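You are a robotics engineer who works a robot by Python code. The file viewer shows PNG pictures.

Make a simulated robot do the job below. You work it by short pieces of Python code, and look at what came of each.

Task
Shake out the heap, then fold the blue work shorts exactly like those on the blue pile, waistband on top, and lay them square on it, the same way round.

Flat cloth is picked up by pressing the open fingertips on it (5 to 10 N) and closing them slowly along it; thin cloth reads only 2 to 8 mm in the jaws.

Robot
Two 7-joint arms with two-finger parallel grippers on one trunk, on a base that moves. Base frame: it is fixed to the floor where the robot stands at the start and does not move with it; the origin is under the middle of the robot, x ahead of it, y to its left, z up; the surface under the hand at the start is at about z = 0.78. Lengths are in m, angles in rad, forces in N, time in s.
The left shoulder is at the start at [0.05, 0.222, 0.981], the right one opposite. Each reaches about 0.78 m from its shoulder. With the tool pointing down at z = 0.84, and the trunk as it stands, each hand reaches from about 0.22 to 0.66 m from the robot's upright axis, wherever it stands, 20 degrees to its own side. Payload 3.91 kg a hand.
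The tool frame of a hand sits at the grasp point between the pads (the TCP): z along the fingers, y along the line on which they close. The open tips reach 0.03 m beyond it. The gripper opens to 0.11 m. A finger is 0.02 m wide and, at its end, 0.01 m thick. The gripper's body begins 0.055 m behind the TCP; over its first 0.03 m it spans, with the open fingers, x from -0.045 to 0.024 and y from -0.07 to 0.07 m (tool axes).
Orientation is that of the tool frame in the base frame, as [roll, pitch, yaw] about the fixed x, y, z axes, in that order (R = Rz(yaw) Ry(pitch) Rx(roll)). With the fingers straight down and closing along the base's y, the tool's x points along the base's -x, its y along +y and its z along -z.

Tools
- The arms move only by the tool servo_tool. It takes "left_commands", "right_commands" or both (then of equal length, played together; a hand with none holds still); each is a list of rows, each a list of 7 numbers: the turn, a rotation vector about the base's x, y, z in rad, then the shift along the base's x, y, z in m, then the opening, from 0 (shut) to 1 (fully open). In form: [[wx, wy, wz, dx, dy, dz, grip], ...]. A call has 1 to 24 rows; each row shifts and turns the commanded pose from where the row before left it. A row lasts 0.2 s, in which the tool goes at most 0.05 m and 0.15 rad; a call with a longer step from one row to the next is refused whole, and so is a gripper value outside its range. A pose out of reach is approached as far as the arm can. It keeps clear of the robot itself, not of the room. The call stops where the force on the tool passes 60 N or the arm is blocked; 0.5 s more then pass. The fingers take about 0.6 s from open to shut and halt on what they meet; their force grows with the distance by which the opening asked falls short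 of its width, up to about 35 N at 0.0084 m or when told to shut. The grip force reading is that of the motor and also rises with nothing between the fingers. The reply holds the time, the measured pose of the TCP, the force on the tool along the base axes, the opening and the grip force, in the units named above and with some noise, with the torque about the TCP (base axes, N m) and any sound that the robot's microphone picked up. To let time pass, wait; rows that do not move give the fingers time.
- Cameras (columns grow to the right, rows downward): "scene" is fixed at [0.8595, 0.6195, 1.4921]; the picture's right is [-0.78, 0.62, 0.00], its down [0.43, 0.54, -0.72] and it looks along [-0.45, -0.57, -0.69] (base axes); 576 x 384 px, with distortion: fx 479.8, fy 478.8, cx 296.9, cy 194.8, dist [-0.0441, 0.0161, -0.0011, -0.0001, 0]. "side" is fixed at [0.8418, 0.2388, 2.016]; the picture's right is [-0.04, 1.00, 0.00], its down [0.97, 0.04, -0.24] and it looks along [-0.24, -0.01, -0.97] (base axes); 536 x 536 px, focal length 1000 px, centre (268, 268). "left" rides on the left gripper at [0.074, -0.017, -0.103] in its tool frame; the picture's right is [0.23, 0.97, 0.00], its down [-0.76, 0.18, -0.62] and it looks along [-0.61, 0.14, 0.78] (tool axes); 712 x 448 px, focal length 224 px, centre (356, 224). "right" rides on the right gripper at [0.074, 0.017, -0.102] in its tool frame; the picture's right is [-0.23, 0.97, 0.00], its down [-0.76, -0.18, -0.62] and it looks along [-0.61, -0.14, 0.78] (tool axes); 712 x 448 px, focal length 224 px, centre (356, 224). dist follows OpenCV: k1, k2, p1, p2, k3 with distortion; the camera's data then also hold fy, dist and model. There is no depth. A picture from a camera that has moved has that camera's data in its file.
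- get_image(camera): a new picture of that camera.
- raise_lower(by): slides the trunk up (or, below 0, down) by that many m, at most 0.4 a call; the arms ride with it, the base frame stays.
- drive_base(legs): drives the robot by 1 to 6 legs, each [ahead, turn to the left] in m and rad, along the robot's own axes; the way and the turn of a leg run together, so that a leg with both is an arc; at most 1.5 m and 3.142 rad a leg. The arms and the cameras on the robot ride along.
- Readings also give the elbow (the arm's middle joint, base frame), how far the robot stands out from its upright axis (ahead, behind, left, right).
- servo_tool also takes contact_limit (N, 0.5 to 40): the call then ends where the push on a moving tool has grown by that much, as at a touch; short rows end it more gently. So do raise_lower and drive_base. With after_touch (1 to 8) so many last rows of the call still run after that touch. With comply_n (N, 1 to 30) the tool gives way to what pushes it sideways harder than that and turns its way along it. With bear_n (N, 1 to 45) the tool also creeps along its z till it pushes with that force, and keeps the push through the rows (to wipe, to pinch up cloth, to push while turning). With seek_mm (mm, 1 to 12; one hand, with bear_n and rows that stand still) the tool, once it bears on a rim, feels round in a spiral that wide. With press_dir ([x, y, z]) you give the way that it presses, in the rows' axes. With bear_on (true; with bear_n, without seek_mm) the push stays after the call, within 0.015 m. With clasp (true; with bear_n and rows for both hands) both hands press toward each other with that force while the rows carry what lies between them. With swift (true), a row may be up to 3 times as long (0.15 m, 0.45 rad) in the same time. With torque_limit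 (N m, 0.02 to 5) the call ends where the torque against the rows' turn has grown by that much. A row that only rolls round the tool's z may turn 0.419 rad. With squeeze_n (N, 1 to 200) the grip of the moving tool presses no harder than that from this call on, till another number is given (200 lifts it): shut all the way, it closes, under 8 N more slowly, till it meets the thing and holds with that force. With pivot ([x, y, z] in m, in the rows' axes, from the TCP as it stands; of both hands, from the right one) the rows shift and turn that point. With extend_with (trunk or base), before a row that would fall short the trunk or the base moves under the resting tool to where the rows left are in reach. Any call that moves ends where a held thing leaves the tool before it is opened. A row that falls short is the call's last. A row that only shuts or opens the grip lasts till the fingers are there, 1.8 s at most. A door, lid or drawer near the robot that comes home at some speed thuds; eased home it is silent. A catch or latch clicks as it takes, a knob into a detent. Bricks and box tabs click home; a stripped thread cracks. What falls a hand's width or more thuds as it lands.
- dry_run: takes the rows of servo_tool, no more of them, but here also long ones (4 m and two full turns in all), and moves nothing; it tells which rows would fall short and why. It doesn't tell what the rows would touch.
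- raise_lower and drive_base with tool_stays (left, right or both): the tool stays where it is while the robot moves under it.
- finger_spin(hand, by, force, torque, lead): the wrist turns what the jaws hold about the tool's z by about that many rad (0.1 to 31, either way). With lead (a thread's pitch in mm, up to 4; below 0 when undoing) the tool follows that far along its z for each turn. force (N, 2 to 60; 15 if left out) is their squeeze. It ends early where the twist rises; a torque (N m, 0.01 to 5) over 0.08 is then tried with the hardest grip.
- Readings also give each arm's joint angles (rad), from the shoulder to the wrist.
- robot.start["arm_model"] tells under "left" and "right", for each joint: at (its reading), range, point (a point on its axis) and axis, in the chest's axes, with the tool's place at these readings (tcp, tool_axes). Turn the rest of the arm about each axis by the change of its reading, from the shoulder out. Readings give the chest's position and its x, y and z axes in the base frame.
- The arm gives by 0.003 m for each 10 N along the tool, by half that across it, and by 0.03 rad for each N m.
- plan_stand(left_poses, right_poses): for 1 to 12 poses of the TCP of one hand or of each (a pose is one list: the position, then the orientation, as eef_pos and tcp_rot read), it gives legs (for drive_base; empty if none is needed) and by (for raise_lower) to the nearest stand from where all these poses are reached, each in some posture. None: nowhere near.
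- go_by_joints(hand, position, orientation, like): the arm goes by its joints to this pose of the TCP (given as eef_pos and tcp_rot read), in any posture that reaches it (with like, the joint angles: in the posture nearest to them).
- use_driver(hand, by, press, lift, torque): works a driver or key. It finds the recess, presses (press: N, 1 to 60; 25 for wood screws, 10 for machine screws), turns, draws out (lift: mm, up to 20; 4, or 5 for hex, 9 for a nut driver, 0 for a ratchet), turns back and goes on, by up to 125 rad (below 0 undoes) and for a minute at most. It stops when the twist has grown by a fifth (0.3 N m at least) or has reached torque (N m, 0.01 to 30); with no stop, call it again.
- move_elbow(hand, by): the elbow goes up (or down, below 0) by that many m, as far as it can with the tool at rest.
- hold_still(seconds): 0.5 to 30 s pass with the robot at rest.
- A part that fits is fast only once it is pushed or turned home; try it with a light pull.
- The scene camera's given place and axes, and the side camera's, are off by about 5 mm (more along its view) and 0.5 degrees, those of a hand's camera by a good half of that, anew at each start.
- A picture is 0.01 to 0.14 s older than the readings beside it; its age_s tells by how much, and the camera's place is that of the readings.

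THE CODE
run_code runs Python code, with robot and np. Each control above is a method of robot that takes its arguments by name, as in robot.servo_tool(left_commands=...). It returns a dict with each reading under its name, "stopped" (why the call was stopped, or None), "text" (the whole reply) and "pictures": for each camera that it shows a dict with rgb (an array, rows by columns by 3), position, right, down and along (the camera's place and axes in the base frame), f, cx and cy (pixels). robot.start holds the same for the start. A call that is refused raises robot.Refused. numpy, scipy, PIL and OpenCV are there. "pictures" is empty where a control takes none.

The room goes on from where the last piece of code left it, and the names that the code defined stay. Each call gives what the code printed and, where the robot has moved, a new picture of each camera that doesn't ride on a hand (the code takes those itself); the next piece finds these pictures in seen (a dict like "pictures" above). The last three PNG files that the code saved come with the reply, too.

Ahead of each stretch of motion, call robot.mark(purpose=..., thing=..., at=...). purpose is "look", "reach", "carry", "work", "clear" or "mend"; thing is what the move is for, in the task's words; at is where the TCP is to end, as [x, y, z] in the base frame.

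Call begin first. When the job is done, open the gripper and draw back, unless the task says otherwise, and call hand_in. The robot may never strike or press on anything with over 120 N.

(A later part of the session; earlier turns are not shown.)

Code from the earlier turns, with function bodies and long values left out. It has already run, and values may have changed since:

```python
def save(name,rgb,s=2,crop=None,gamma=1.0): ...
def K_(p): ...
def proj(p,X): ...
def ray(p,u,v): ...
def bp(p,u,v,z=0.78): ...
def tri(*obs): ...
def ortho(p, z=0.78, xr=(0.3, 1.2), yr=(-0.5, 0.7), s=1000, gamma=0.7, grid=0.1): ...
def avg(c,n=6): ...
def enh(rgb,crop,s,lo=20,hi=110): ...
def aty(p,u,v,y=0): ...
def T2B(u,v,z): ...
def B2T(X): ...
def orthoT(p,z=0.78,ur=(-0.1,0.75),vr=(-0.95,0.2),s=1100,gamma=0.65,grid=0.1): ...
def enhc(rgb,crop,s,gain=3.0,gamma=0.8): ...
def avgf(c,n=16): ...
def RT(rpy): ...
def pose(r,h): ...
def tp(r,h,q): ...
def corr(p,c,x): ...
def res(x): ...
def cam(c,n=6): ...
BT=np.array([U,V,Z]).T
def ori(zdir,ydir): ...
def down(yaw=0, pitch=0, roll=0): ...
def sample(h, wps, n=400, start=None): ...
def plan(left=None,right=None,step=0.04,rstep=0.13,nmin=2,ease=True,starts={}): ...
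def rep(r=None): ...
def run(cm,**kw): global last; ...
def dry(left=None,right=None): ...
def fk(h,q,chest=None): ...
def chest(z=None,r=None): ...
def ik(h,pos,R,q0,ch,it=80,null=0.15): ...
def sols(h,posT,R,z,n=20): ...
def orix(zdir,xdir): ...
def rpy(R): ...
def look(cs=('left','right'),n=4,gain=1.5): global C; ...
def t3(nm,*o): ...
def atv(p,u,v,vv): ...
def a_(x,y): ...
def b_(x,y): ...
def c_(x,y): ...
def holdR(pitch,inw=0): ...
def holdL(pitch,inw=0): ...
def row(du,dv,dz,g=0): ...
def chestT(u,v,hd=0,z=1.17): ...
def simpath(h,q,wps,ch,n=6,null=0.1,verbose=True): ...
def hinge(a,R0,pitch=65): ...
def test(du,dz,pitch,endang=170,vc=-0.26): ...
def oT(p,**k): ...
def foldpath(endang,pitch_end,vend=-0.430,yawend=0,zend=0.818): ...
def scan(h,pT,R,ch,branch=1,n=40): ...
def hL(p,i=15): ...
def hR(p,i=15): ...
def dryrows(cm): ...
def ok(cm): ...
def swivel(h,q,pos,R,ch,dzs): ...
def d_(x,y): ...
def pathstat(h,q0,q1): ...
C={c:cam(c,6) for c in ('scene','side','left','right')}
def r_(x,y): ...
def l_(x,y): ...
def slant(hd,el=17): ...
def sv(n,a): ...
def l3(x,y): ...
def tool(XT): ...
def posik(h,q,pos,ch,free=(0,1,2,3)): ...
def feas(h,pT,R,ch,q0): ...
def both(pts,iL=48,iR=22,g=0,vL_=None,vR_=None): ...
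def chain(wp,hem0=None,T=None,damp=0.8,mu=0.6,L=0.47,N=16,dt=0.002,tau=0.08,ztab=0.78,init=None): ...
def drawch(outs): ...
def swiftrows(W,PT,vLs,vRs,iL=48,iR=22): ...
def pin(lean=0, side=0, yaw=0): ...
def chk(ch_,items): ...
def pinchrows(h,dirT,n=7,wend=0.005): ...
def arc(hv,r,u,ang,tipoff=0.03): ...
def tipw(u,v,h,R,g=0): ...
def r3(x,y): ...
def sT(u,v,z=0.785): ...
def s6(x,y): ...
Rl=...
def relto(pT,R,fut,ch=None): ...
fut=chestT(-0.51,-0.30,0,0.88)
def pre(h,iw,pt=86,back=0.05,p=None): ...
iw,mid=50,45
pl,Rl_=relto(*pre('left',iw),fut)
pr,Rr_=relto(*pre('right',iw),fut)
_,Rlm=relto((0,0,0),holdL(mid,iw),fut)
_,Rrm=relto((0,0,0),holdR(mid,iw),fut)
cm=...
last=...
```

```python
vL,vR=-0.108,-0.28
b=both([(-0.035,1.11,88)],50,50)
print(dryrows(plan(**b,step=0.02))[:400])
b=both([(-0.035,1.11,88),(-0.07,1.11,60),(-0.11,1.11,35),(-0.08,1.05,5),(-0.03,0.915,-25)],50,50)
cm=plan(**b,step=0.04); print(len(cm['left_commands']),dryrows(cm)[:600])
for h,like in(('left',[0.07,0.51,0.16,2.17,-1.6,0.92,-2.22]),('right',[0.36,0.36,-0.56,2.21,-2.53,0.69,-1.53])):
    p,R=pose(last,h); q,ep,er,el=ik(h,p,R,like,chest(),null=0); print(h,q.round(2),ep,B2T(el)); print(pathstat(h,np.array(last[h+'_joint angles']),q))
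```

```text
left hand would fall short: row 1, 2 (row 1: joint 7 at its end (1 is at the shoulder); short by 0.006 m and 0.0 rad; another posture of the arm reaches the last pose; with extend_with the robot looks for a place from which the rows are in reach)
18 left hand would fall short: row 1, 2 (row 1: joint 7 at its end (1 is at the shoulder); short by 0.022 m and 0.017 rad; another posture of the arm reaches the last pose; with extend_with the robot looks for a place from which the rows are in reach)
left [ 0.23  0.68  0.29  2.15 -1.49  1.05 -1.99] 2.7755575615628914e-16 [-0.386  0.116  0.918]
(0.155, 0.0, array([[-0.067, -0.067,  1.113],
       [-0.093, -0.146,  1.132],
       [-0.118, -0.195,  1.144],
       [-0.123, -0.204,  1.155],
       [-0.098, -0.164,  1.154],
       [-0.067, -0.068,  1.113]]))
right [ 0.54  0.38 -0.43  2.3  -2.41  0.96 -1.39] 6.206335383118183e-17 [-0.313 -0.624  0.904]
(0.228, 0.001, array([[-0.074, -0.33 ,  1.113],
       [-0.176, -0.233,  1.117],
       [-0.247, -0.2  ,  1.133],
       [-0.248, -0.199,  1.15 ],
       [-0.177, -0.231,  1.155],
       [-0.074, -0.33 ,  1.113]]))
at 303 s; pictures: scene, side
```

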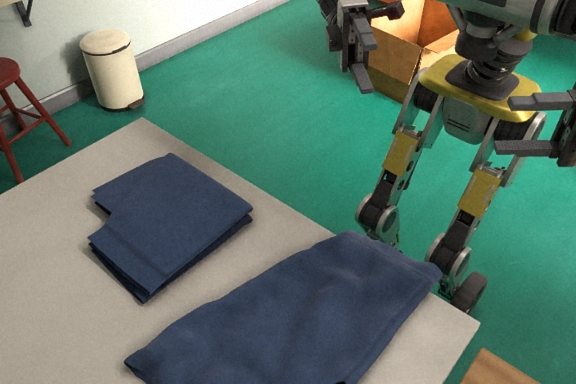

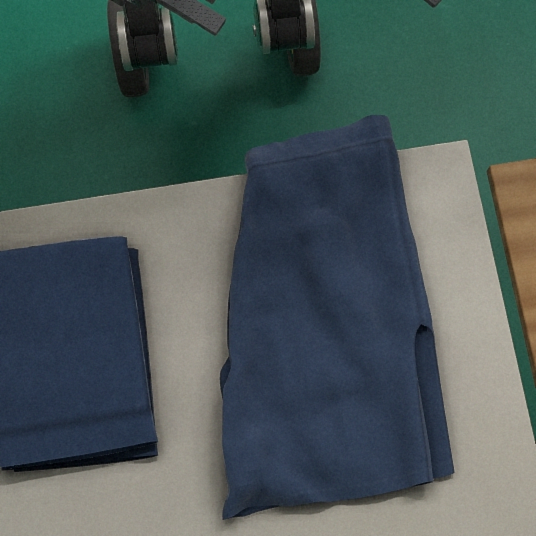

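```python
for zz in(1.11,1.05,1.0):
    for pt,iw in((88,50),(84,52),(84,58),(80,55)):
        b=both([(-0.07,(1.11+zz)/2,pt-2),(-0.035,zz,pt)],iw,50)
        print(zz,pt,iw,dryrows(plan(**b,step=0.02))[:130].replace('\n',' / '))
```

```text
1.11 88 50 every row is in reach
1.11 84 52 every row is in reach
1.11 84 58 every row is in reach
1.11 80 55 every row is in reach
1.05 88 50 left hand would fall short: row 2, 3, 4, 5, 6, 7 (row 2: joint 3, 7 at its end (1 is at the shoulder); short by 0.02 m and 0.017 r
1.05 84 52 every row is in reach
1.05 84 58 left hand would fall short: row 2 (row 2: joint 7 at its end (1 is at the shoulder); short by 0.02 m and 0.035 rad; another postur
1.05 80 55 every row is in reach
1.0 88 50 left hand would fall short: row 2, 3, 4, 5, 6, 7, 8, 9 (row 2: joint 3, 7 at its end (1 is at the shoulder); short by 0.02 m and 0
1.0 84 52 left hand would fall short: row 2, 3, 4, 5, 6, 7, 8, 9 (row 2: joint 3, 7 at its end (1 is at the shoulder); short by 0.02 m and 0
1.0 84 58 left hand would fall short: row 2, 3, 4, 5, 6, 7, 8, 9 (row 2: joint 3, 7 at its end (1 is at the shoulder); short by 0.02 m and 0
1.0 80 55 left hand would fall short: row 2 (row 2: joint 7 at its end (1 is at the shoulder); short by 0.019 m and 0.035 rad; another postu
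at 303 s; pictures: scene, side
```

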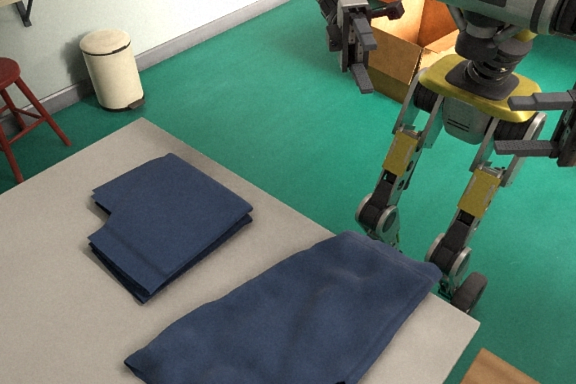

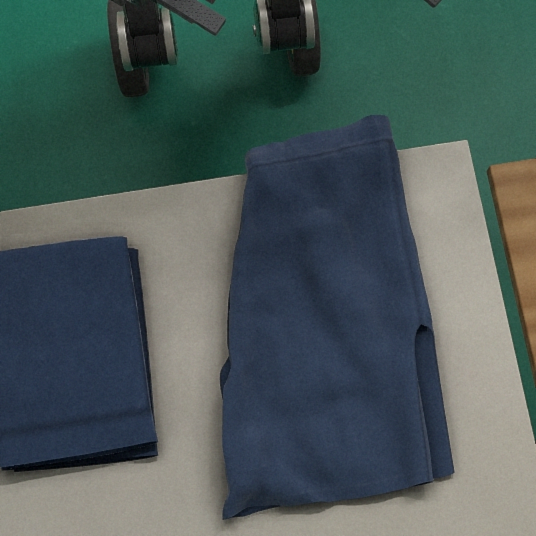

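```python
p,R=pose(last,'left'); q0=np.array([0.23,0.68,0.29,2.15,-1.49,1.05,-1.99])
swivel('left',q0,p,R,chest(),[0.04,0.08,0.12,0.15,0.18])
for like in ([0.35,1.0,0.05,2.15,-1.3,0.75,-2.05],[0.5,1.25,-0.3,2.15,-1.05,0.55,-2.2],[0.9,1.2,-0.7,2.15,-1.1,0.5,-2.2]):
    q,ep,er,el=ik('left',p,R,like,chest(),null=0); print(q.round(2),B2T(el),pathstat('left',np.array(last['left_joint angles']),q)[:2])
```

```text
left 0.04 [ 0.15  0.9   0.22  2.15 -1.35  0.82 -2.03] [-0.409  0.16   0.957]
left 0.08 [ 0.09  1.07  0.17  2.15 -1.19  0.65 -2.11] [-0.423  0.188  0.997]
left 0.12 [ 0.03  1.23  0.13  2.15 -1.    0.5  -2.25] [-0.431  0.206  1.037]
left 0.15 [-0.02  1.34  0.12  2.15 -0.8   0.42 -2.41] [-0.435  0.215  1.067]
left 0.18 [-0.09  1.44  0.13  2.15 -0.52  0.35 -2.64] [-0.437  0.221  1.097]
[ 0.11  0.99  0.19  2.15 -1.27  0.72 -2.07] [-0.417  0.176  0.979] (0.102, 0.0)
[-0.02  1.34  0.12  2.15 -0.79  0.41 -2.42] [-0.435  0.215  1.068] (0.041, 0.0)
[ 0.64  1.59 -0.69  2.15 -0.05  0.31 -3.  ] [-0.436  0.223  1.137] (0.001, 0.0)
at 303 s; pictures: none, as the robot has not moved
```

```python
pT=np.array([-0.075,-0.06,1.10]); R=holdL(88,50)
q,ep,er,el=ik('left',T2B(*pT),R,[0.11,0.99,0.19,2.15,-1.27,0.72,-2.07],chest(),null=0)
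last=robot.go_by_joints(hand='left',position=T2B(*pT).tolist(),orientation=list(rpy(R)),like=q.tolist()); rep()
last=robot.raise_lower(by=-0.30); rep()
for c in ['left','right','side','scene']: C[c]=cam(c,4)
sv('l',enhc(C['left']['rgb'],(106,0,606,300),2.4,2.0,0.8))
sv('r',enhc(C['right']['rgb'],(106,0,606,300),2.4,2.0,0.8))
```

```text
t 307.5 stopped None chest z 1.1358
left T [-0.076 -0.06   1.1  ] z [ 0.646 -0.763 -0.023] y [-0.033  0.002 -0.999] F [-0.1, 1.7, 1.4] w 0.0645 gf 0.2 q [0.005, 1.833, -0.281, 2.173, -2.227, -0.45, -0.88] elb [-0.435  0.214  1.207]
right T [-0.074 -0.33   1.113] z [ 0.664  0.746 -0.047] y [ 0.073 -0.002  0.997] F [-2.2, -2.2, -0.6] w 0.0666 gf 0.1 q [2.159, 0.763, -2.279, 2.3, -0.51, -0.628, -2.297] elb [-0.281 -0.718  1.25 ]
t 311.9 stopped None chest z 0.835
left T [-0.075 -0.06   0.801] z [ 0.643 -0.766 -0.021] y [-0.034 -0.    -0.999] F [-0.3, 1.2, 1.4] w 0.0645 gf 0.1 q [0.002, 1.836, -0.274, 2.168, -2.238, -0.457, -0.862] elb [-0.434  0.214  0.908]
right T [-0.074 -0.33   0.814] z [ 0.664  0.746 -0.047] y [ 0.073 -0.002  0.997] F [-1.9, -1.4, -0.1] w 0.0666 gf 0.0 q [2.166, 0.761, -2.281, 2.3, -0.508, -0.627, -2.293] elb [-0.281 -0.718  0.951]
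at 312 s; pictures: scene, side, l.png, r.png
```

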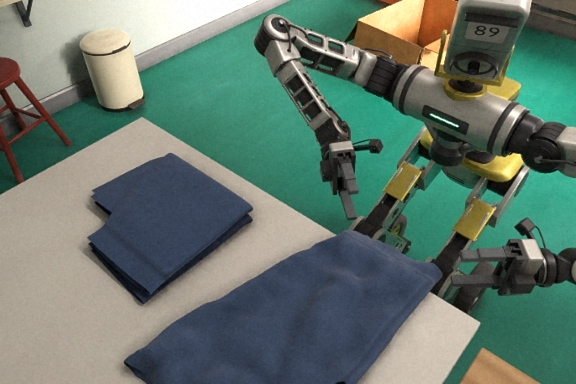

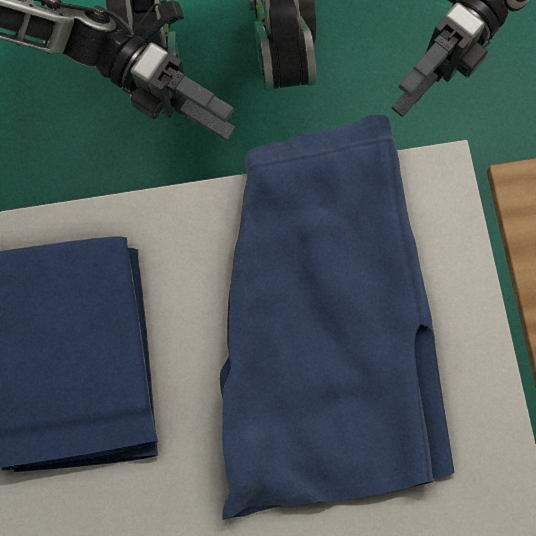

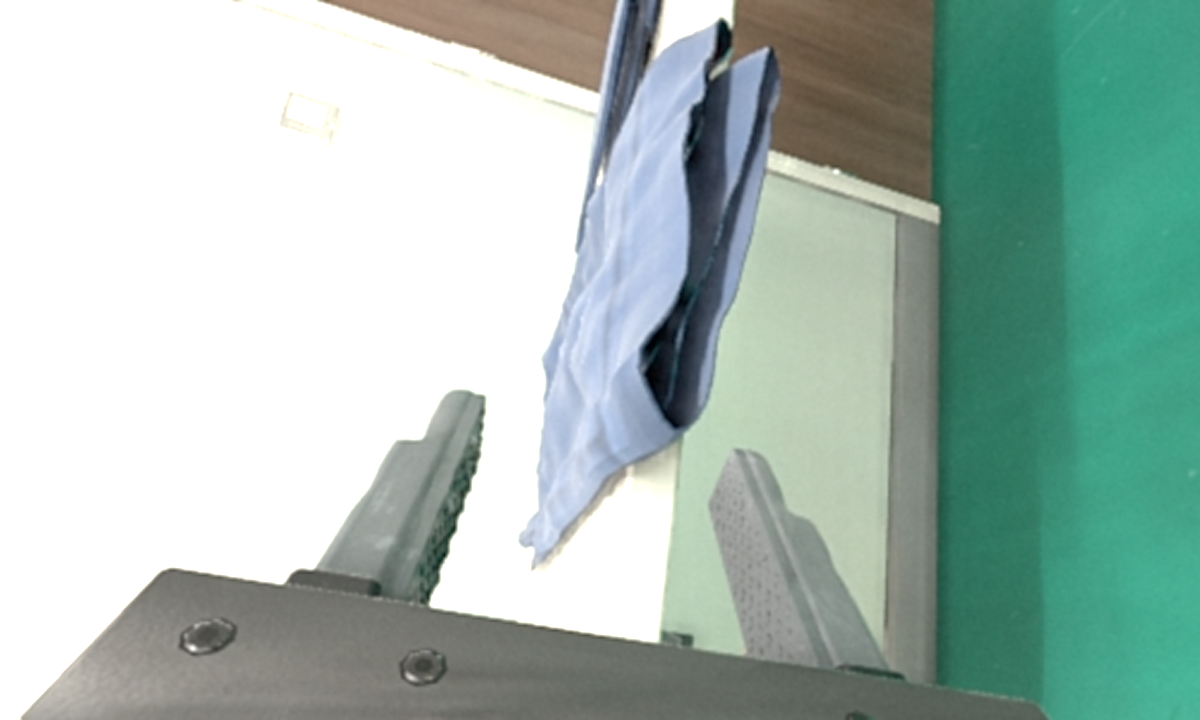

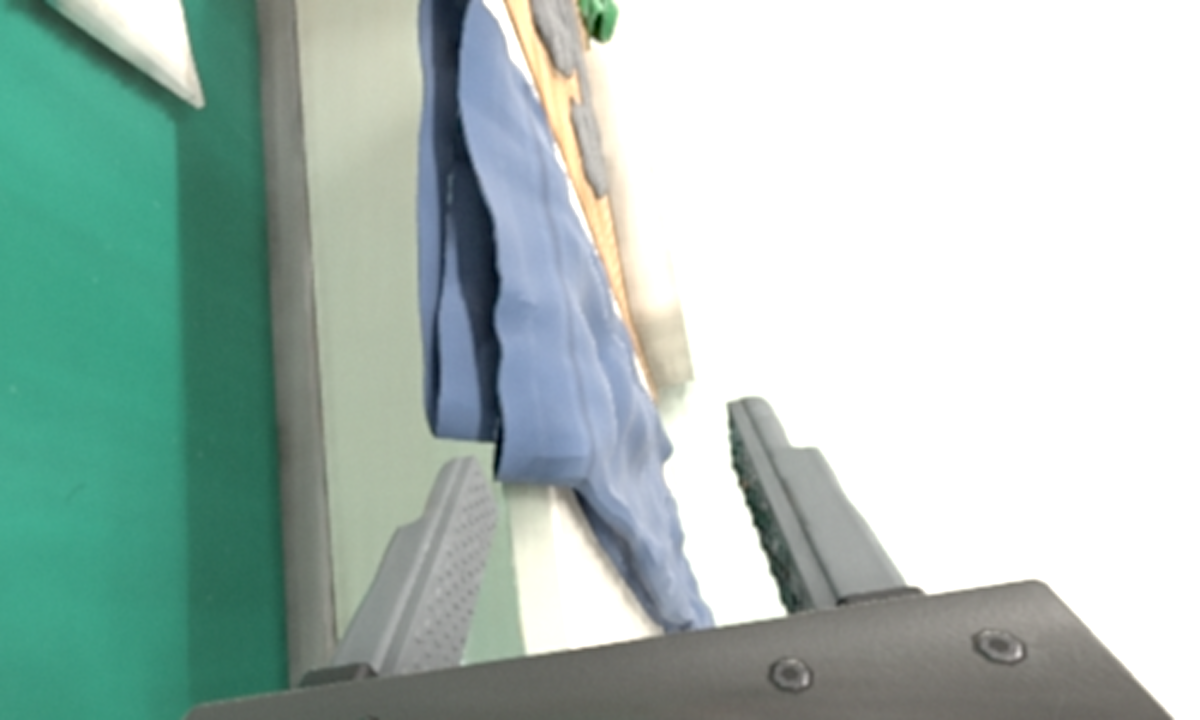

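```python
L,Rr,S=C['left'],C['right'],C['side']
def r2(x,y): return (Rr,106+x/2.4,y/2.4)
def l2(x,y): return (L,106+x/2.4,y/2.4)
t3('B corner',r2(499,480),l2(722,20))
t3('A corner',r2(435,435),l2(768,48))
t3('B seam',r2(582,483),l2(655,62))
t3('fold corner',l2(680,428),sT(-0.046,-0.102))
t3('fold top',l2(640,362),sT(-0.05,-0.122))
```

```text
B corner [-0.024 -0.295  0.771] [0.0031, 0.0031]
A corner [-0.032 -0.277  0.753] [0.0031, 0.0031]
B seam [ 0.001 -0.295  0.794] [0.0022, 0.0022]
fold corner [-0.048 -0.1    0.778] [0.0011, 0.0011]
fold top [-0.046 -0.121  0.793] [0.0026, 0.0026]
at 312 s; pictures: none, as the robot has not moved
```

```python
RLg=holdL(86,50); RRg=holdR(87,50)
gl=np.array([-0.036,-0.106,0.783]); gr=np.array([-0.031,-0.278,0.774])
zl=BT.T@RLg[:,2]; zr=BT.T@RRg[:,2]
cm=plan(left=[(gl-0.04*zl,RLg,0.55),(gl,RLg,0.55)],right=[(gr-0.05*zr,RRg,0.68),(gr,RRg,0.68)],step=0.02)
print(len(cm['left_commands']))
if ok(cm):
    run(cm); rep()
    for c in ['left','right','side']: C[c]=cam(c,4)
    sv('l',np.hstack([enhc(C['left']['rgb'],(236,60,476,300),3,2.0,0.8),enhc(C['right']['rgb'],(236,60,476,300),3,2.0,0.8)]))
    sv('top',oT(C['side'],z=0.8,ur=(-0.12,0.08),vr=(-0.37,-0.02),s=3000,gain=2.2))
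```

```text
6
every row is in reach
["left joints allow a turn about the tool's z of: [2.094, -4.189]", "right joints allow a turn about the tool's z of: [5.934, -1.222]"]
t 314.1 stopped None chest z 0.8346
left T [-0.036 -0.106  0.782] z [ 0.64  -0.767 -0.047] y [-0.073  0.    -0.997] F [-1.2, 0.4, 1.0] w 0.0615 gf 0.2 q [-0.775, 1.881, 0.499, 2.098, -1.957, -0.351, -1.112] elb [-0.371  0.204  0.894]
right T [-0.03  -0.278  0.774] z [ 0.642  0.766 -0.031] y [ 0.054 -0.004  0.999] F [-3.2, -0.8, -1.7] w 0.0747 gf 0.1 q [1.925, 0.559, -2.175, 2.053, -0.607, -0.651, -2.264] elb [-0.226 -0.669  0.915]
at 314 s; pictures: scene, side, l.png, top.png
```

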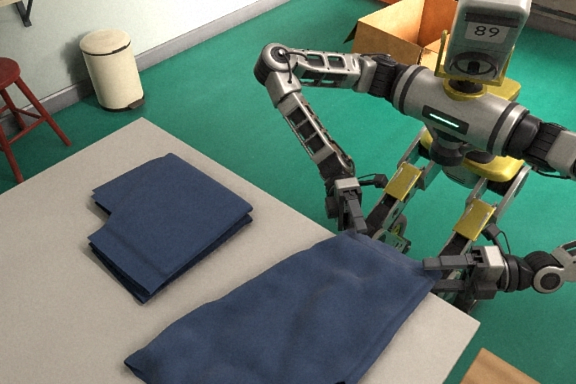

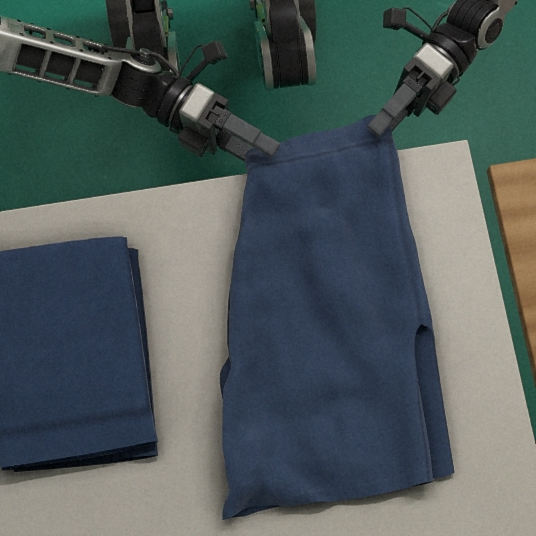

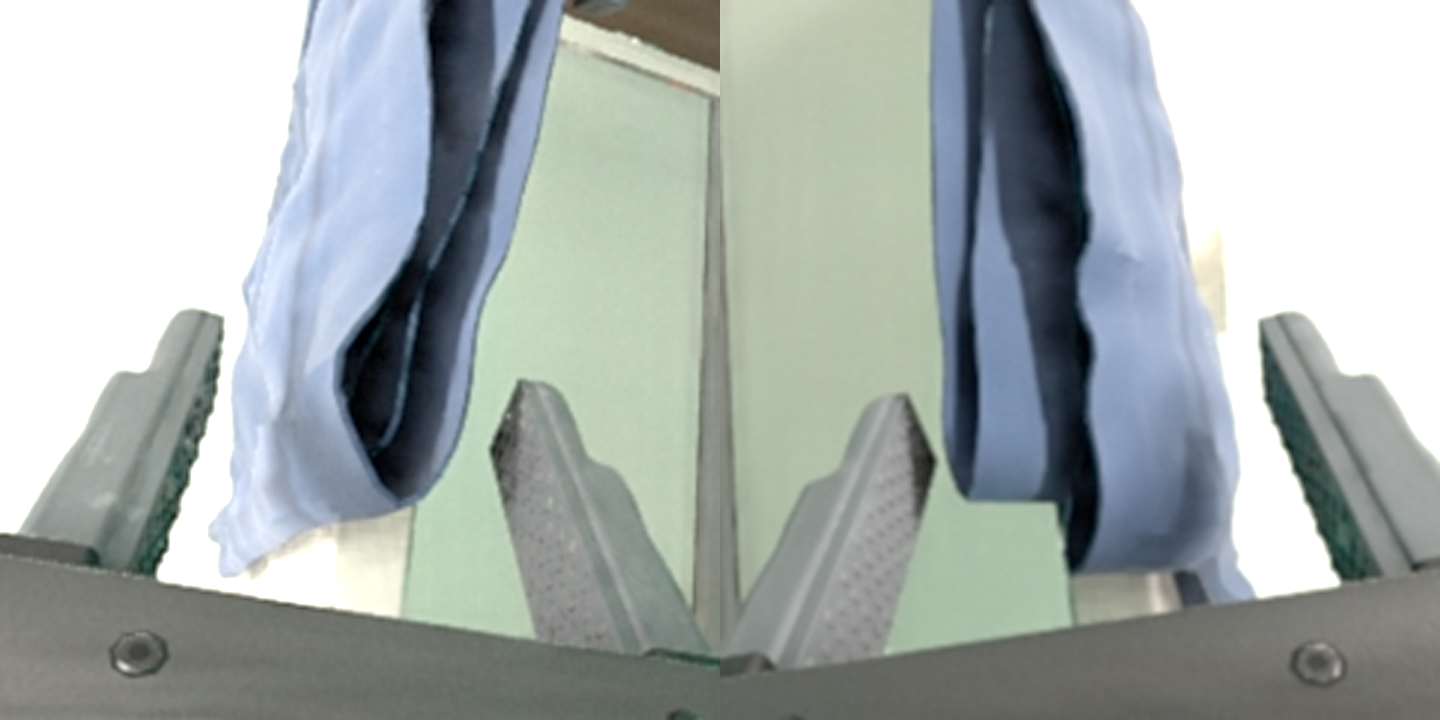

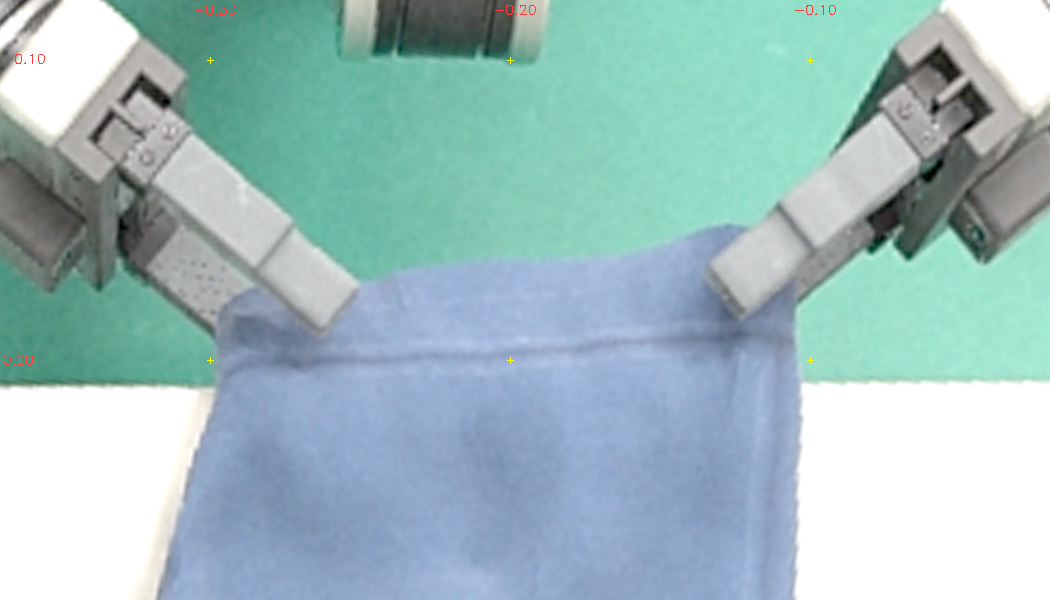

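```python
gl_=[0.46,0.37,0.28,0.19,0.11]; gr_=[0.57,0.45,0.33,0.21,0.11]
run({'left_commands':[row(0,0,0.0004,g) for g in gl_]+[row(0,0,0,0)]*2,'right_commands':[row(-0.0009,0,0.002,g) for g in gr_]+[row(0,0,0,0)]*2}); rep()
for c in ['left','right','side']: C[c]=cam(c,4)
sv('l',np.hstack([enhc(C['left']['rgb'],(236,60,476,300),3,2.0,0.8),enhc(C['right']['rgb'],(236,60,476,300),3,2.0,0.8)]))
sv('top',oT(C['side'],z=0.79,ur=(-0.12,0.08),vr=(-0.37,-0.02),s=3000,gain=2.2))
```

```text
["left joints allow a turn about the tool's z of: [2.094, -4.189]", "right joints allow a turn about the tool's z of: [5.934, -1.222]"]
t 316.6 stopped None chest z 0.8347
left T [-0.036 -0.106  0.785] z [ 0.641 -0.767 -0.043] y [-0.071 -0.003 -0.998] F [-0.1, 0.5, 1.4] w 0.0051 gf 35.1 q [-0.77, 1.881, 0.499, 2.1, -1.957, -0.351, -1.11] elb [-0.372  0.205  0.894]
right T [-0.035 -0.278  0.784] z [ 0.642  0.766 -0.031] y [ 0.051 -0.002  0.999] F [-2.2, -1.5, -1.5] w 0.0057 gf 21.0 q [1.96, 0.562, -2.176, 2.079, -0.571, -0.654, -2.279] elb [-0.23  -0.669  0.923]
at 317 s; pictures: scene, side, l.png, top.png
```

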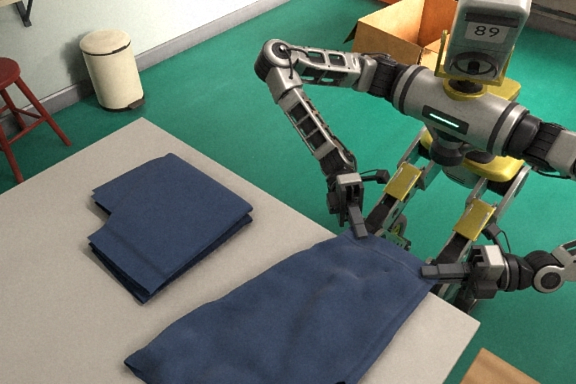

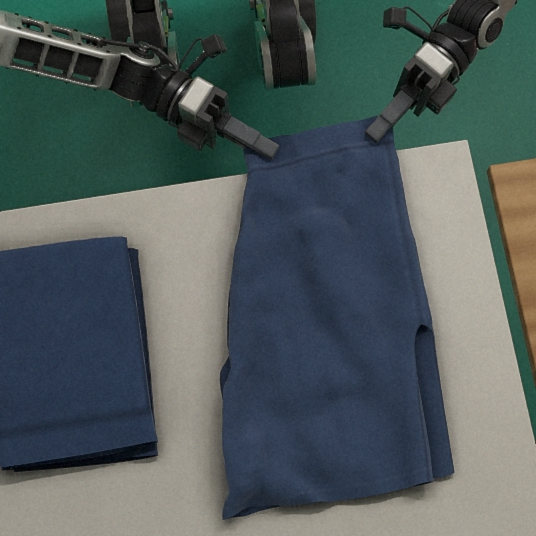

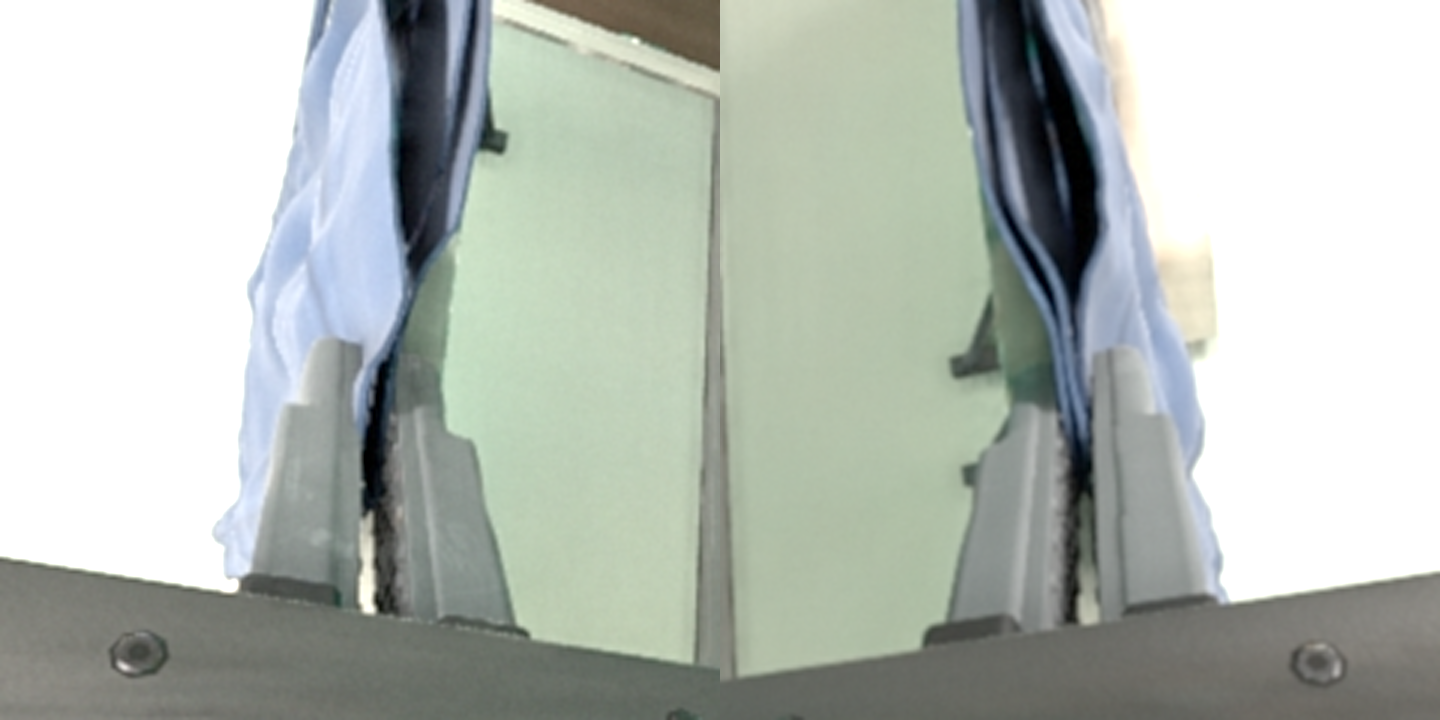

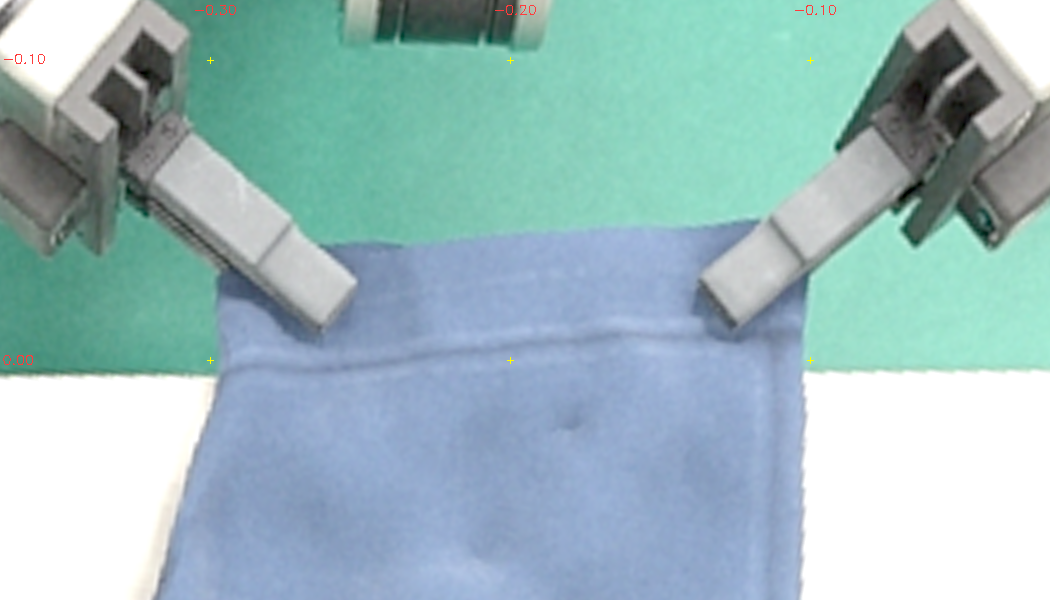

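```python
vL,vR=-0.106,-0.277
for chain_ in ([(-0.135,0.785,40)],[(-0.135,0.785,40),(-0.135,0.785,15),(-0.08,0.70,-5),(-0.035,0.62,-25)],[(-0.135,0.785,25),(-0.08,0.70,-5),(-0.035,0.62,-35)]):
    cm=plan(**both(chain_,50,50),step=0.035); print(len(cm['left_commands']),dryrows(cm)[:500])
```

```text
8 every row is in reach
17 left hand would fall short: row 16, 17 (row 16: joint 2, 5 at its end (1 is at the shoulder); short by 0.012 m and 0.052 rad; another posture of the arm reaches the last pose; with extend_with the robot looks for a place from which the rows are in reach)
18 left hand would fall short: row 16, 17, 18 (row 16: joint 2, 5 at its end (1 is at the shoulder); short by 0.012 m and 0.07 rad; another posture of the arm reaches the last pose; with extend_with the robot looks for a place from which the rows are in reach)
at 317 s; pictures: scene, side
```

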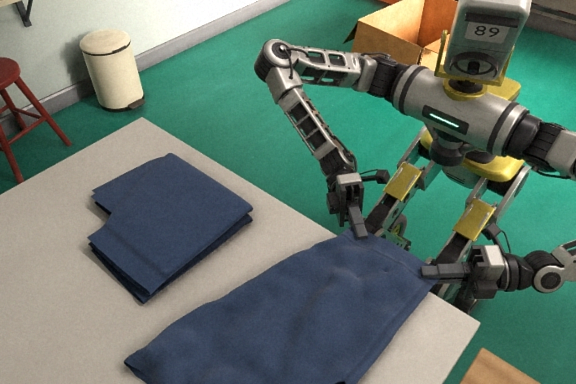

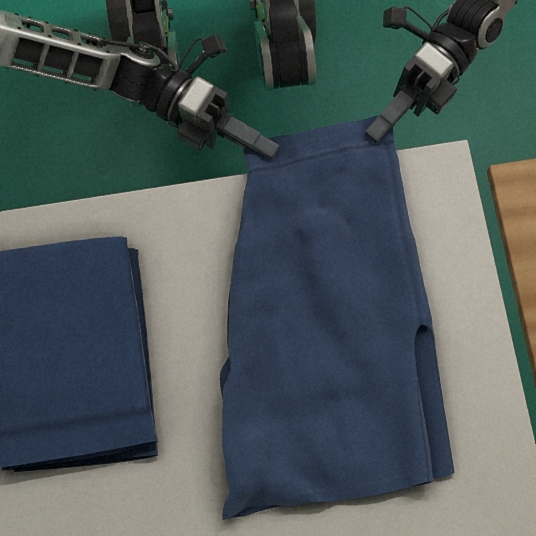

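```python
for chain_ in ([(-0.135,0.785,25),(-0.035,0.72,-25)],[(-0.135,0.785,25),(-0.035,0.785,-25)],[(-0.12,0.99,40),(-0.13,0.99,15),(-0.035,0.84,-25)],[(-0.06,0.9,60),(-0.12,0.99,35),(-0.035,0.66,-25)],[(-0.06,0.85,30),(-0.13,0.85,15),(-0.035,0.66,-25)]):
    cm=plan(**both(chain_,50,50),step=0.035); print(chain_,len(cm['left_commands']),dryrows(cm)[:330])
q=simpath('left',last['left_joint angles'],[((-0.135,vL,0.785),holdL(40,50)),((-0.135,vL,0.785),holdL(15,50)),((-0.035,vL,0.62),holdL(-25,50))],chest(),null=0.0)
```

```text
[(-0.135, 0.785, 25), (-0.035, 0.72, -25)] 17 left hand would fall short: row 16, 17 (row 16: joint 2, 5 at its end (1 is at the shoulder); short by 0.01 m and 0.052 rad; another posture of the arm reaches the last pose; with extend_with the robot looks for a place from which the rows are in reach)
[(-0.135, 0.785, 25), (-0.035, 0.785, -25)] 17 left hand would fall short: row 16 (row 16: joint 2, 5 at its end (1 is at the shoulder); short by 0.013 m and 0.07 rad; another posture of the arm reaches the last pose; with extend_with the robot looks for a place from which the rows are in reach)
[(-0.12, 0.99, 40), (-0.13, 0.99, 15), (-0.035, 0.84, -25)] 18 left hand would fall short: row 16, 18 (row 16: joint 2, 5 at its end (1 is at the shoulder); short by 0.02 m and 0.07 rad; another posture of the arm reaches the last pose; with extend_with the robot looks for a place from which the rows are in reach)
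[(-0.06, 0.9, 60), (-0.12, 0.99, 35), (-0.035, 0.66, -25)] 27 left hand would fall short: row 13, 14 (row 13: joint 2, 5 at its end (1 is at the shoulder); short by 0.035 m and 0.052 rad; another posture of the arm reaches the last pose; with extend_with the robot looks for a place from which the rows are in reach)
[(-0.06, 0.85, 30), (-0.13, 0.85, 15), (-0.035, 0.66, -25)] 21 left hand would fall short: row 20, 21 (row 20: joint 2, 5 at its end (1 is at the shoulder); short by 0.01 m and 0.017 rad; another posture of the arm reaches the last pose; with extend_with the robot looks for a place from which the rows are in reach)
left [-0.135 -0.106  0.785] [-0.09  2.55 -0.26  2.3  -2.2  -0.64  0.07] err 0.000 0.00 elb [-0.416  0.095  1.076]
left [-0.135 -0.106  0.785] [-0.18  2.57 -0.13  2.11 -2.63 -0.83  0.85] err 0.000 0.00 elb [-0.393  0.089  1.075]
left [-0.035 -0.106  0.62 ] [-1.15  2.57  0.35  1.23 -2.86 -1.28  1.42] err 0.029 0.07 elb [-0.218  0.076  0.921]
at 317 s; pictures: scene, side
```

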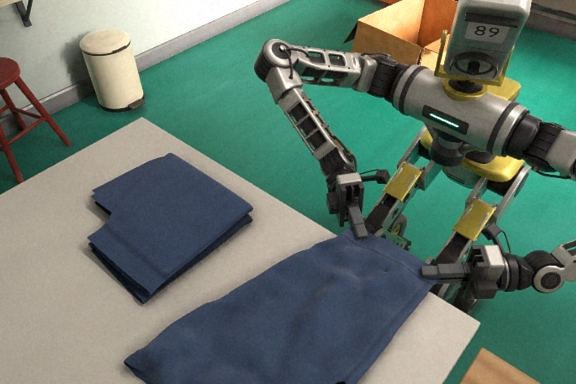

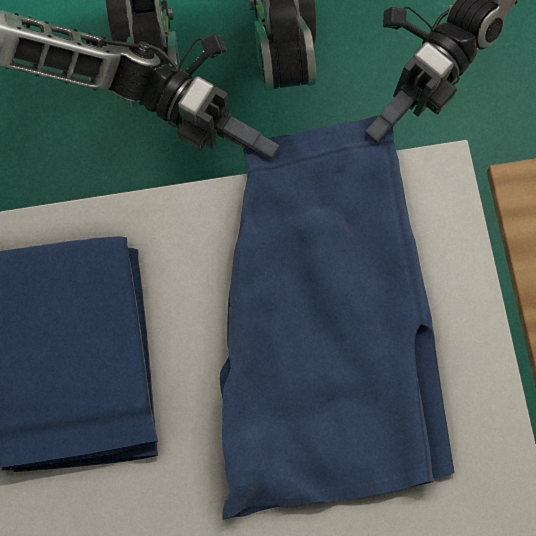

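```python
p,R=pose(last,'left'); swivel('left',last['left_joint angles'],p,R,chest(),[-0.02,-0.04,-0.06,-0.08,-0.1,-0.12,-0.14,-0.17,-0.2,-0.24,-0.28])
for pt in (75,60,45):
    print(pt); q=simpath('left',last['left_joint angles'],[((-0.07,vL,0.785),holdL(pt,50))],chest(),null=0.0)
    swivel('left',q,T2B(-0.07,vL,0.785),holdL(pt,50),chest(),[-0.03,-0.06,-0.09,-0.12,-0.15,-0.18,-0.21,-0.25,-0.3])
```

```text
left -0.02 [-0.92  1.82  0.69  2.1  -2.1  -0.28 -1.01] [-0.377  0.209  0.874]
left -0.04 [-1.16  1.77  0.97  2.1  -2.31 -0.22 -0.83] [-0.381  0.212  0.854]
left -0.06 [-1.52  1.74  1.36  2.1  -2.64 -0.18 -0.53] [-0.384  0.214  0.834]
left -0.08 [-1.94  1.74  1.82  2.1  -3.1  -0.16 -0.1 ] [-0.387  0.214  0.814]
left -0.1 [-2.28  1.77  2.2   2.1  -3.58 -0.17  0.34] [-0.389  0.212  0.794]
left -0.12 [-2.51  1.82  2.47  2.1  -3.93 -0.21  0.66] [-0.391  0.209  0.774]
left -0.14 [-2.65  1.88  2.65  2.1  -4.16 -0.27  0.85] [-0.392  0.205  0.754]
left -0.17 [-2.78  1.99  2.83  2.1  -4.37 -0.37  1.01] [-0.392  0.194  0.724]
left -0.2 [-2.84  2.1   2.96  2.1  -4.51 -0.49  1.09] [-0.39   0.179  0.694]
left -0.24 [-2.87  2.27  3.09  2.1  -4.64 -0.67  1.13] [-0.385  0.151  0.654]
left -0.28 [-2.87  2.48  3.22  2.1  -4.76 -0.89  1.13] [-0.374  0.107  0.614]
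75
left [-0.07  -0.106  0.785] [-0.37  1.89  0.15  2.22 -2.13 -0.25 -0.75] err 0.000 0.00 elb [-0.401  0.206  0.917]
left -0.03 [-0.46  1.78  0.3   2.22 -2.57 -0.16 -0.35] [-0.407  0.214  0.887]
left -0.06 [-0.76  1.69  0.65  2.22 -3.34 -0.14  0.37] [-0.411  0.219  0.857]
left -0.09 [-1.87  1.64  1.81  2.22 -3.95 -0.2   0.95] [-0.413  0.22   0.827]
left -0.12 [-2.66  1.71  2.65  2.22 -4.25 -0.29  1.21] [-0.414  0.218  0.797]
left -0.15 [-2.86  1.81  2.9   2.22 -4.42 -0.39  1.33] [-0.414  0.213  0.767]
left -0.18 [-2.92  1.92  3.02  2.22 -4.53 -0.5   1.39] [-0.412  0.203  0.737]
left -0.21 [-2.94  2.04  3.11  2.22 -4.61 -0.61  1.42] [-0.409  0.19   0.707]
left -0.25 [-2.94  2.2   3.19  2.22 -4.7  -0.79  1.44] [-0.401  0.165  0.667]
left -0.3 [-2.9   2.46  3.3   2.22 -4.81 -1.05  1.42] [-0.383  0.114  0.617]
60
left [-0.07  -0.106  0.785] [-0.28  2.21 -0.    2.18 -2.12 -0.4  -0.37] err 0.000 0.00 elb [-0.387  0.163  1.   ]
left -0.03 [-0.29  2.08  0.08  2.18 -2.42 -0.3  -0.12] [-0.394  0.183  0.97 ]
left -0.06 [-0.32  1.97  0.17  2.18 -2.87 -0.24  0.29] [-0.398  0.198  0.94 ]
left -0.09 [-0.4   1.86  0.31  2.18 -3.41 -0.24  0.78] [-0.401  0.208  0.91 ]
left -0.12 [-0.6   1.76  0.56  2.18 -3.83 -0.29  1.15] [-0.403  0.215  0.88 ]
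left -0.15 [-1.12  1.69  1.14  2.18 -4.1  -0.37  1.38] [-0.403  0.218  0.85 ]
left -0.18 [-2.03  1.69  2.1   2.18 -4.27 -0.46  1.52] [-0.401  0.218  0.82 ]
left -0.21 [-2.5   1.77  2.62  2.18 -4.4  -0.57  1.6 ] [-0.399  0.214  0.79 ]
left -0.25 [-2.7   1.91  2.9   2.18 -4.52 -0.71  1.66] [-0.393  0.204  0.75 ]
left -0.3 [-2.78  2.1   3.08  2.18 -4.65 -0.91  1.7 ] [-0.382  0.18   0.7  ]
45
left [-0.07  -0.106  0.785] [-0.29  2.5  -0.08  2.1  -2.17 -0.61  0.02] err 0.000 0.00 elb [-0.369  0.103  1.056]
left -0.03 [-0.29  2.33  0.01  2.1  -2.46 -0.48  0.24] [-0.379  0.139  1.026]
left -0.06 [-0.3   2.19  0.11  2.1  -2.8  -0.41  0.53] [-0.385  0.165  0.996]
left -0.09 [-0.34  2.07  0.22  2.1  -3.17 -0.39  0.86] [-0.388  0.184  0.966]
left -0.12 [-0.41  1.96  0.36  2.1  -3.51 -0.41  1.16] [-0.389  0.197  0.936]
left -0.15 [-0.56  1.86  0.56  2.1  -3.78 -0.47  1.39] [-0.389  0.206  0.906]
left -0.18 [-0.86  1.78  0.92  2.1  -3.99 -0.54  1.56] [-0.388  0.212  0.876]
left -0.21 [-1.39  1.74  1.51  2.1  -4.15 -0.63  1.68] [-0.385  0.214  0.846]
left -0.25 [-2.1   1.79  2.29  2.1  -4.31 -0.76  1.78] [-0.379  0.211  0.806]
left -0.3 [-2.47  1.94  2.76  2.1  -4.46 -0.94  1.86] [-0.368  0.198  0.756]
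at 317 s; pictures: none, as the robot has not moved
```

```python
for ue in(-0.035,-0.06):
  for ze in(0.62,0.70,0.76):
    s=''
    for pt in(-5,-12,-18,-25):
        cm=plan(**both([(-0.135,0.785,30),(-0.135,0.785,20),(ue,ze,pt)],50,50),step=0.035); t=dryrows(cm); s+=' %d:%s'%(pt,'ok' if t.startswith('every') else t[:4])
    print(ue,ze,s)
```

```text
-0.035 0.62  -5:ok -12:ok -18:left -25:left
-0.035 0.7  -5:ok -12:ok -18:left -25:left
-0.035 0.76  -5:ok -12:left -18:left -25:left
-0.06 0.62  -5:ok -12:ok -18:ok -25:left
-0.06 0.7  -5:ok -12:ok -18:ok -25:left
-0.06 0.76  -5:ok -12:ok -18:ok -25:left
at 317 s; pictures: scene, side
```

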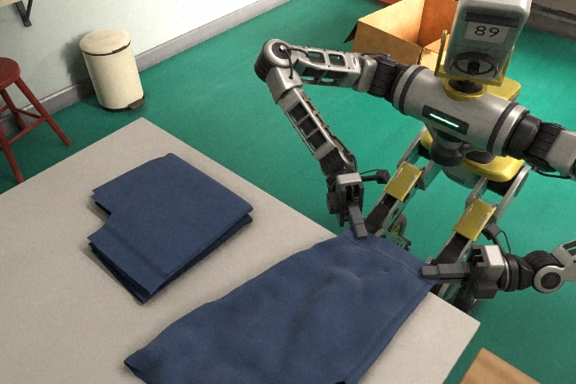

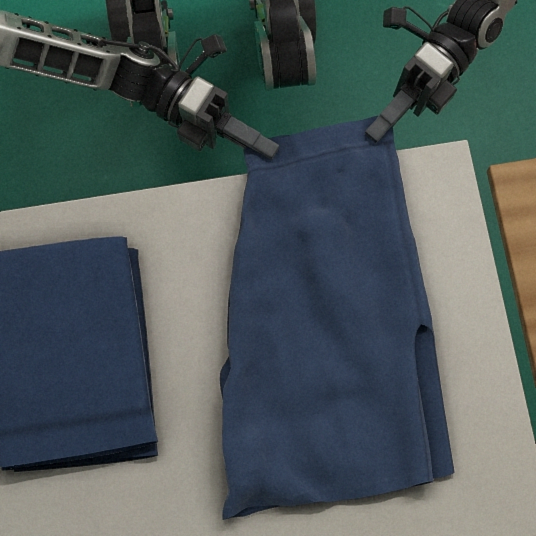

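```python
robot.mark(purpose='work',thing='blue work shorts: crosswise fold, waistband over the legs',at=T2B(0.2,vR,0.83).tolist())
last=robot.raise_lower(by=0.22); rep()
b=dict(left=[((-0.115,vL,1.005),holdL(40,50),0)],right=[((-0.119,vR,1.005),holdR(40,50),0)])
cm=plan(**b,step=0.02)
if ok(cm):
    run(cm); rep()
    for c in ['left','right','side','scene']: C[c]=cam(c,4)
    sv('top',oT(C['side'],z=0.785,ur=(-0.12,0.40),vr=(-0.55,0.05),s=1600,gain=2.2))
    sv('s',enhc(C['scene']['rgb'],(120,100,576,384),2.6,2.0,0.8))
```

```text
t 320.1 stopped None chest z 1.0543
left T [-0.036 -0.106  1.004] z [ 0.64  -0.767 -0.047] y [-0.075 -0.001 -0.997] F [-0.4, -0.3, -0.9] w 0.0051 gf 35.6 q [-0.782, 1.874, 0.517, 2.1, -1.974, -0.339, -1.093] elb [-0.373  0.205  1.112]
right T [-0.035 -0.278  1.002] z [ 0.642  0.766 -0.035] y [ 0.055 -0.     0.998] F [-2.7, -0.9, -2.9] w 0.0057 gf 20.9 q [1.963, 0.562, -2.182, 2.079, -0.574, -0.651, -2.272] elb [-0.23  -0.669  1.144]
every row is in reach
["left joints allow a turn about the tool's z of: [3.665, -2.793]", "right joints allow a turn about the tool's z of: [6.283, -2.269]"]
t 323.0 stopped None chest z 1.055
left T [-0.115 -0.106  1.006] z [ 0.417 -0.763 -0.495] y [-0.764  0.002 -0.645] F [-0.1, 0.0, -0.5] w 0.0051 gf 35.1 q [-0.133, 2.478, -0.175, 2.232, -2.307, -0.583, 0.176] elb [-0.406  0.11   1.283]
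right T [-0.119 -0.277  1.006] z [ 0.414  0.767 -0.49 ] y [0.763 0.001 0.646] F [-1.1, -0.2, -2.2] w 0.0051 gf 35.6 q [2.421, 0.504, -2.307, 2.232, 0.211, -0.178, -2.005] elb [-0.288 -0.654  1.247]
at 323 s; pictures: scene, side, top.png, s.png
```

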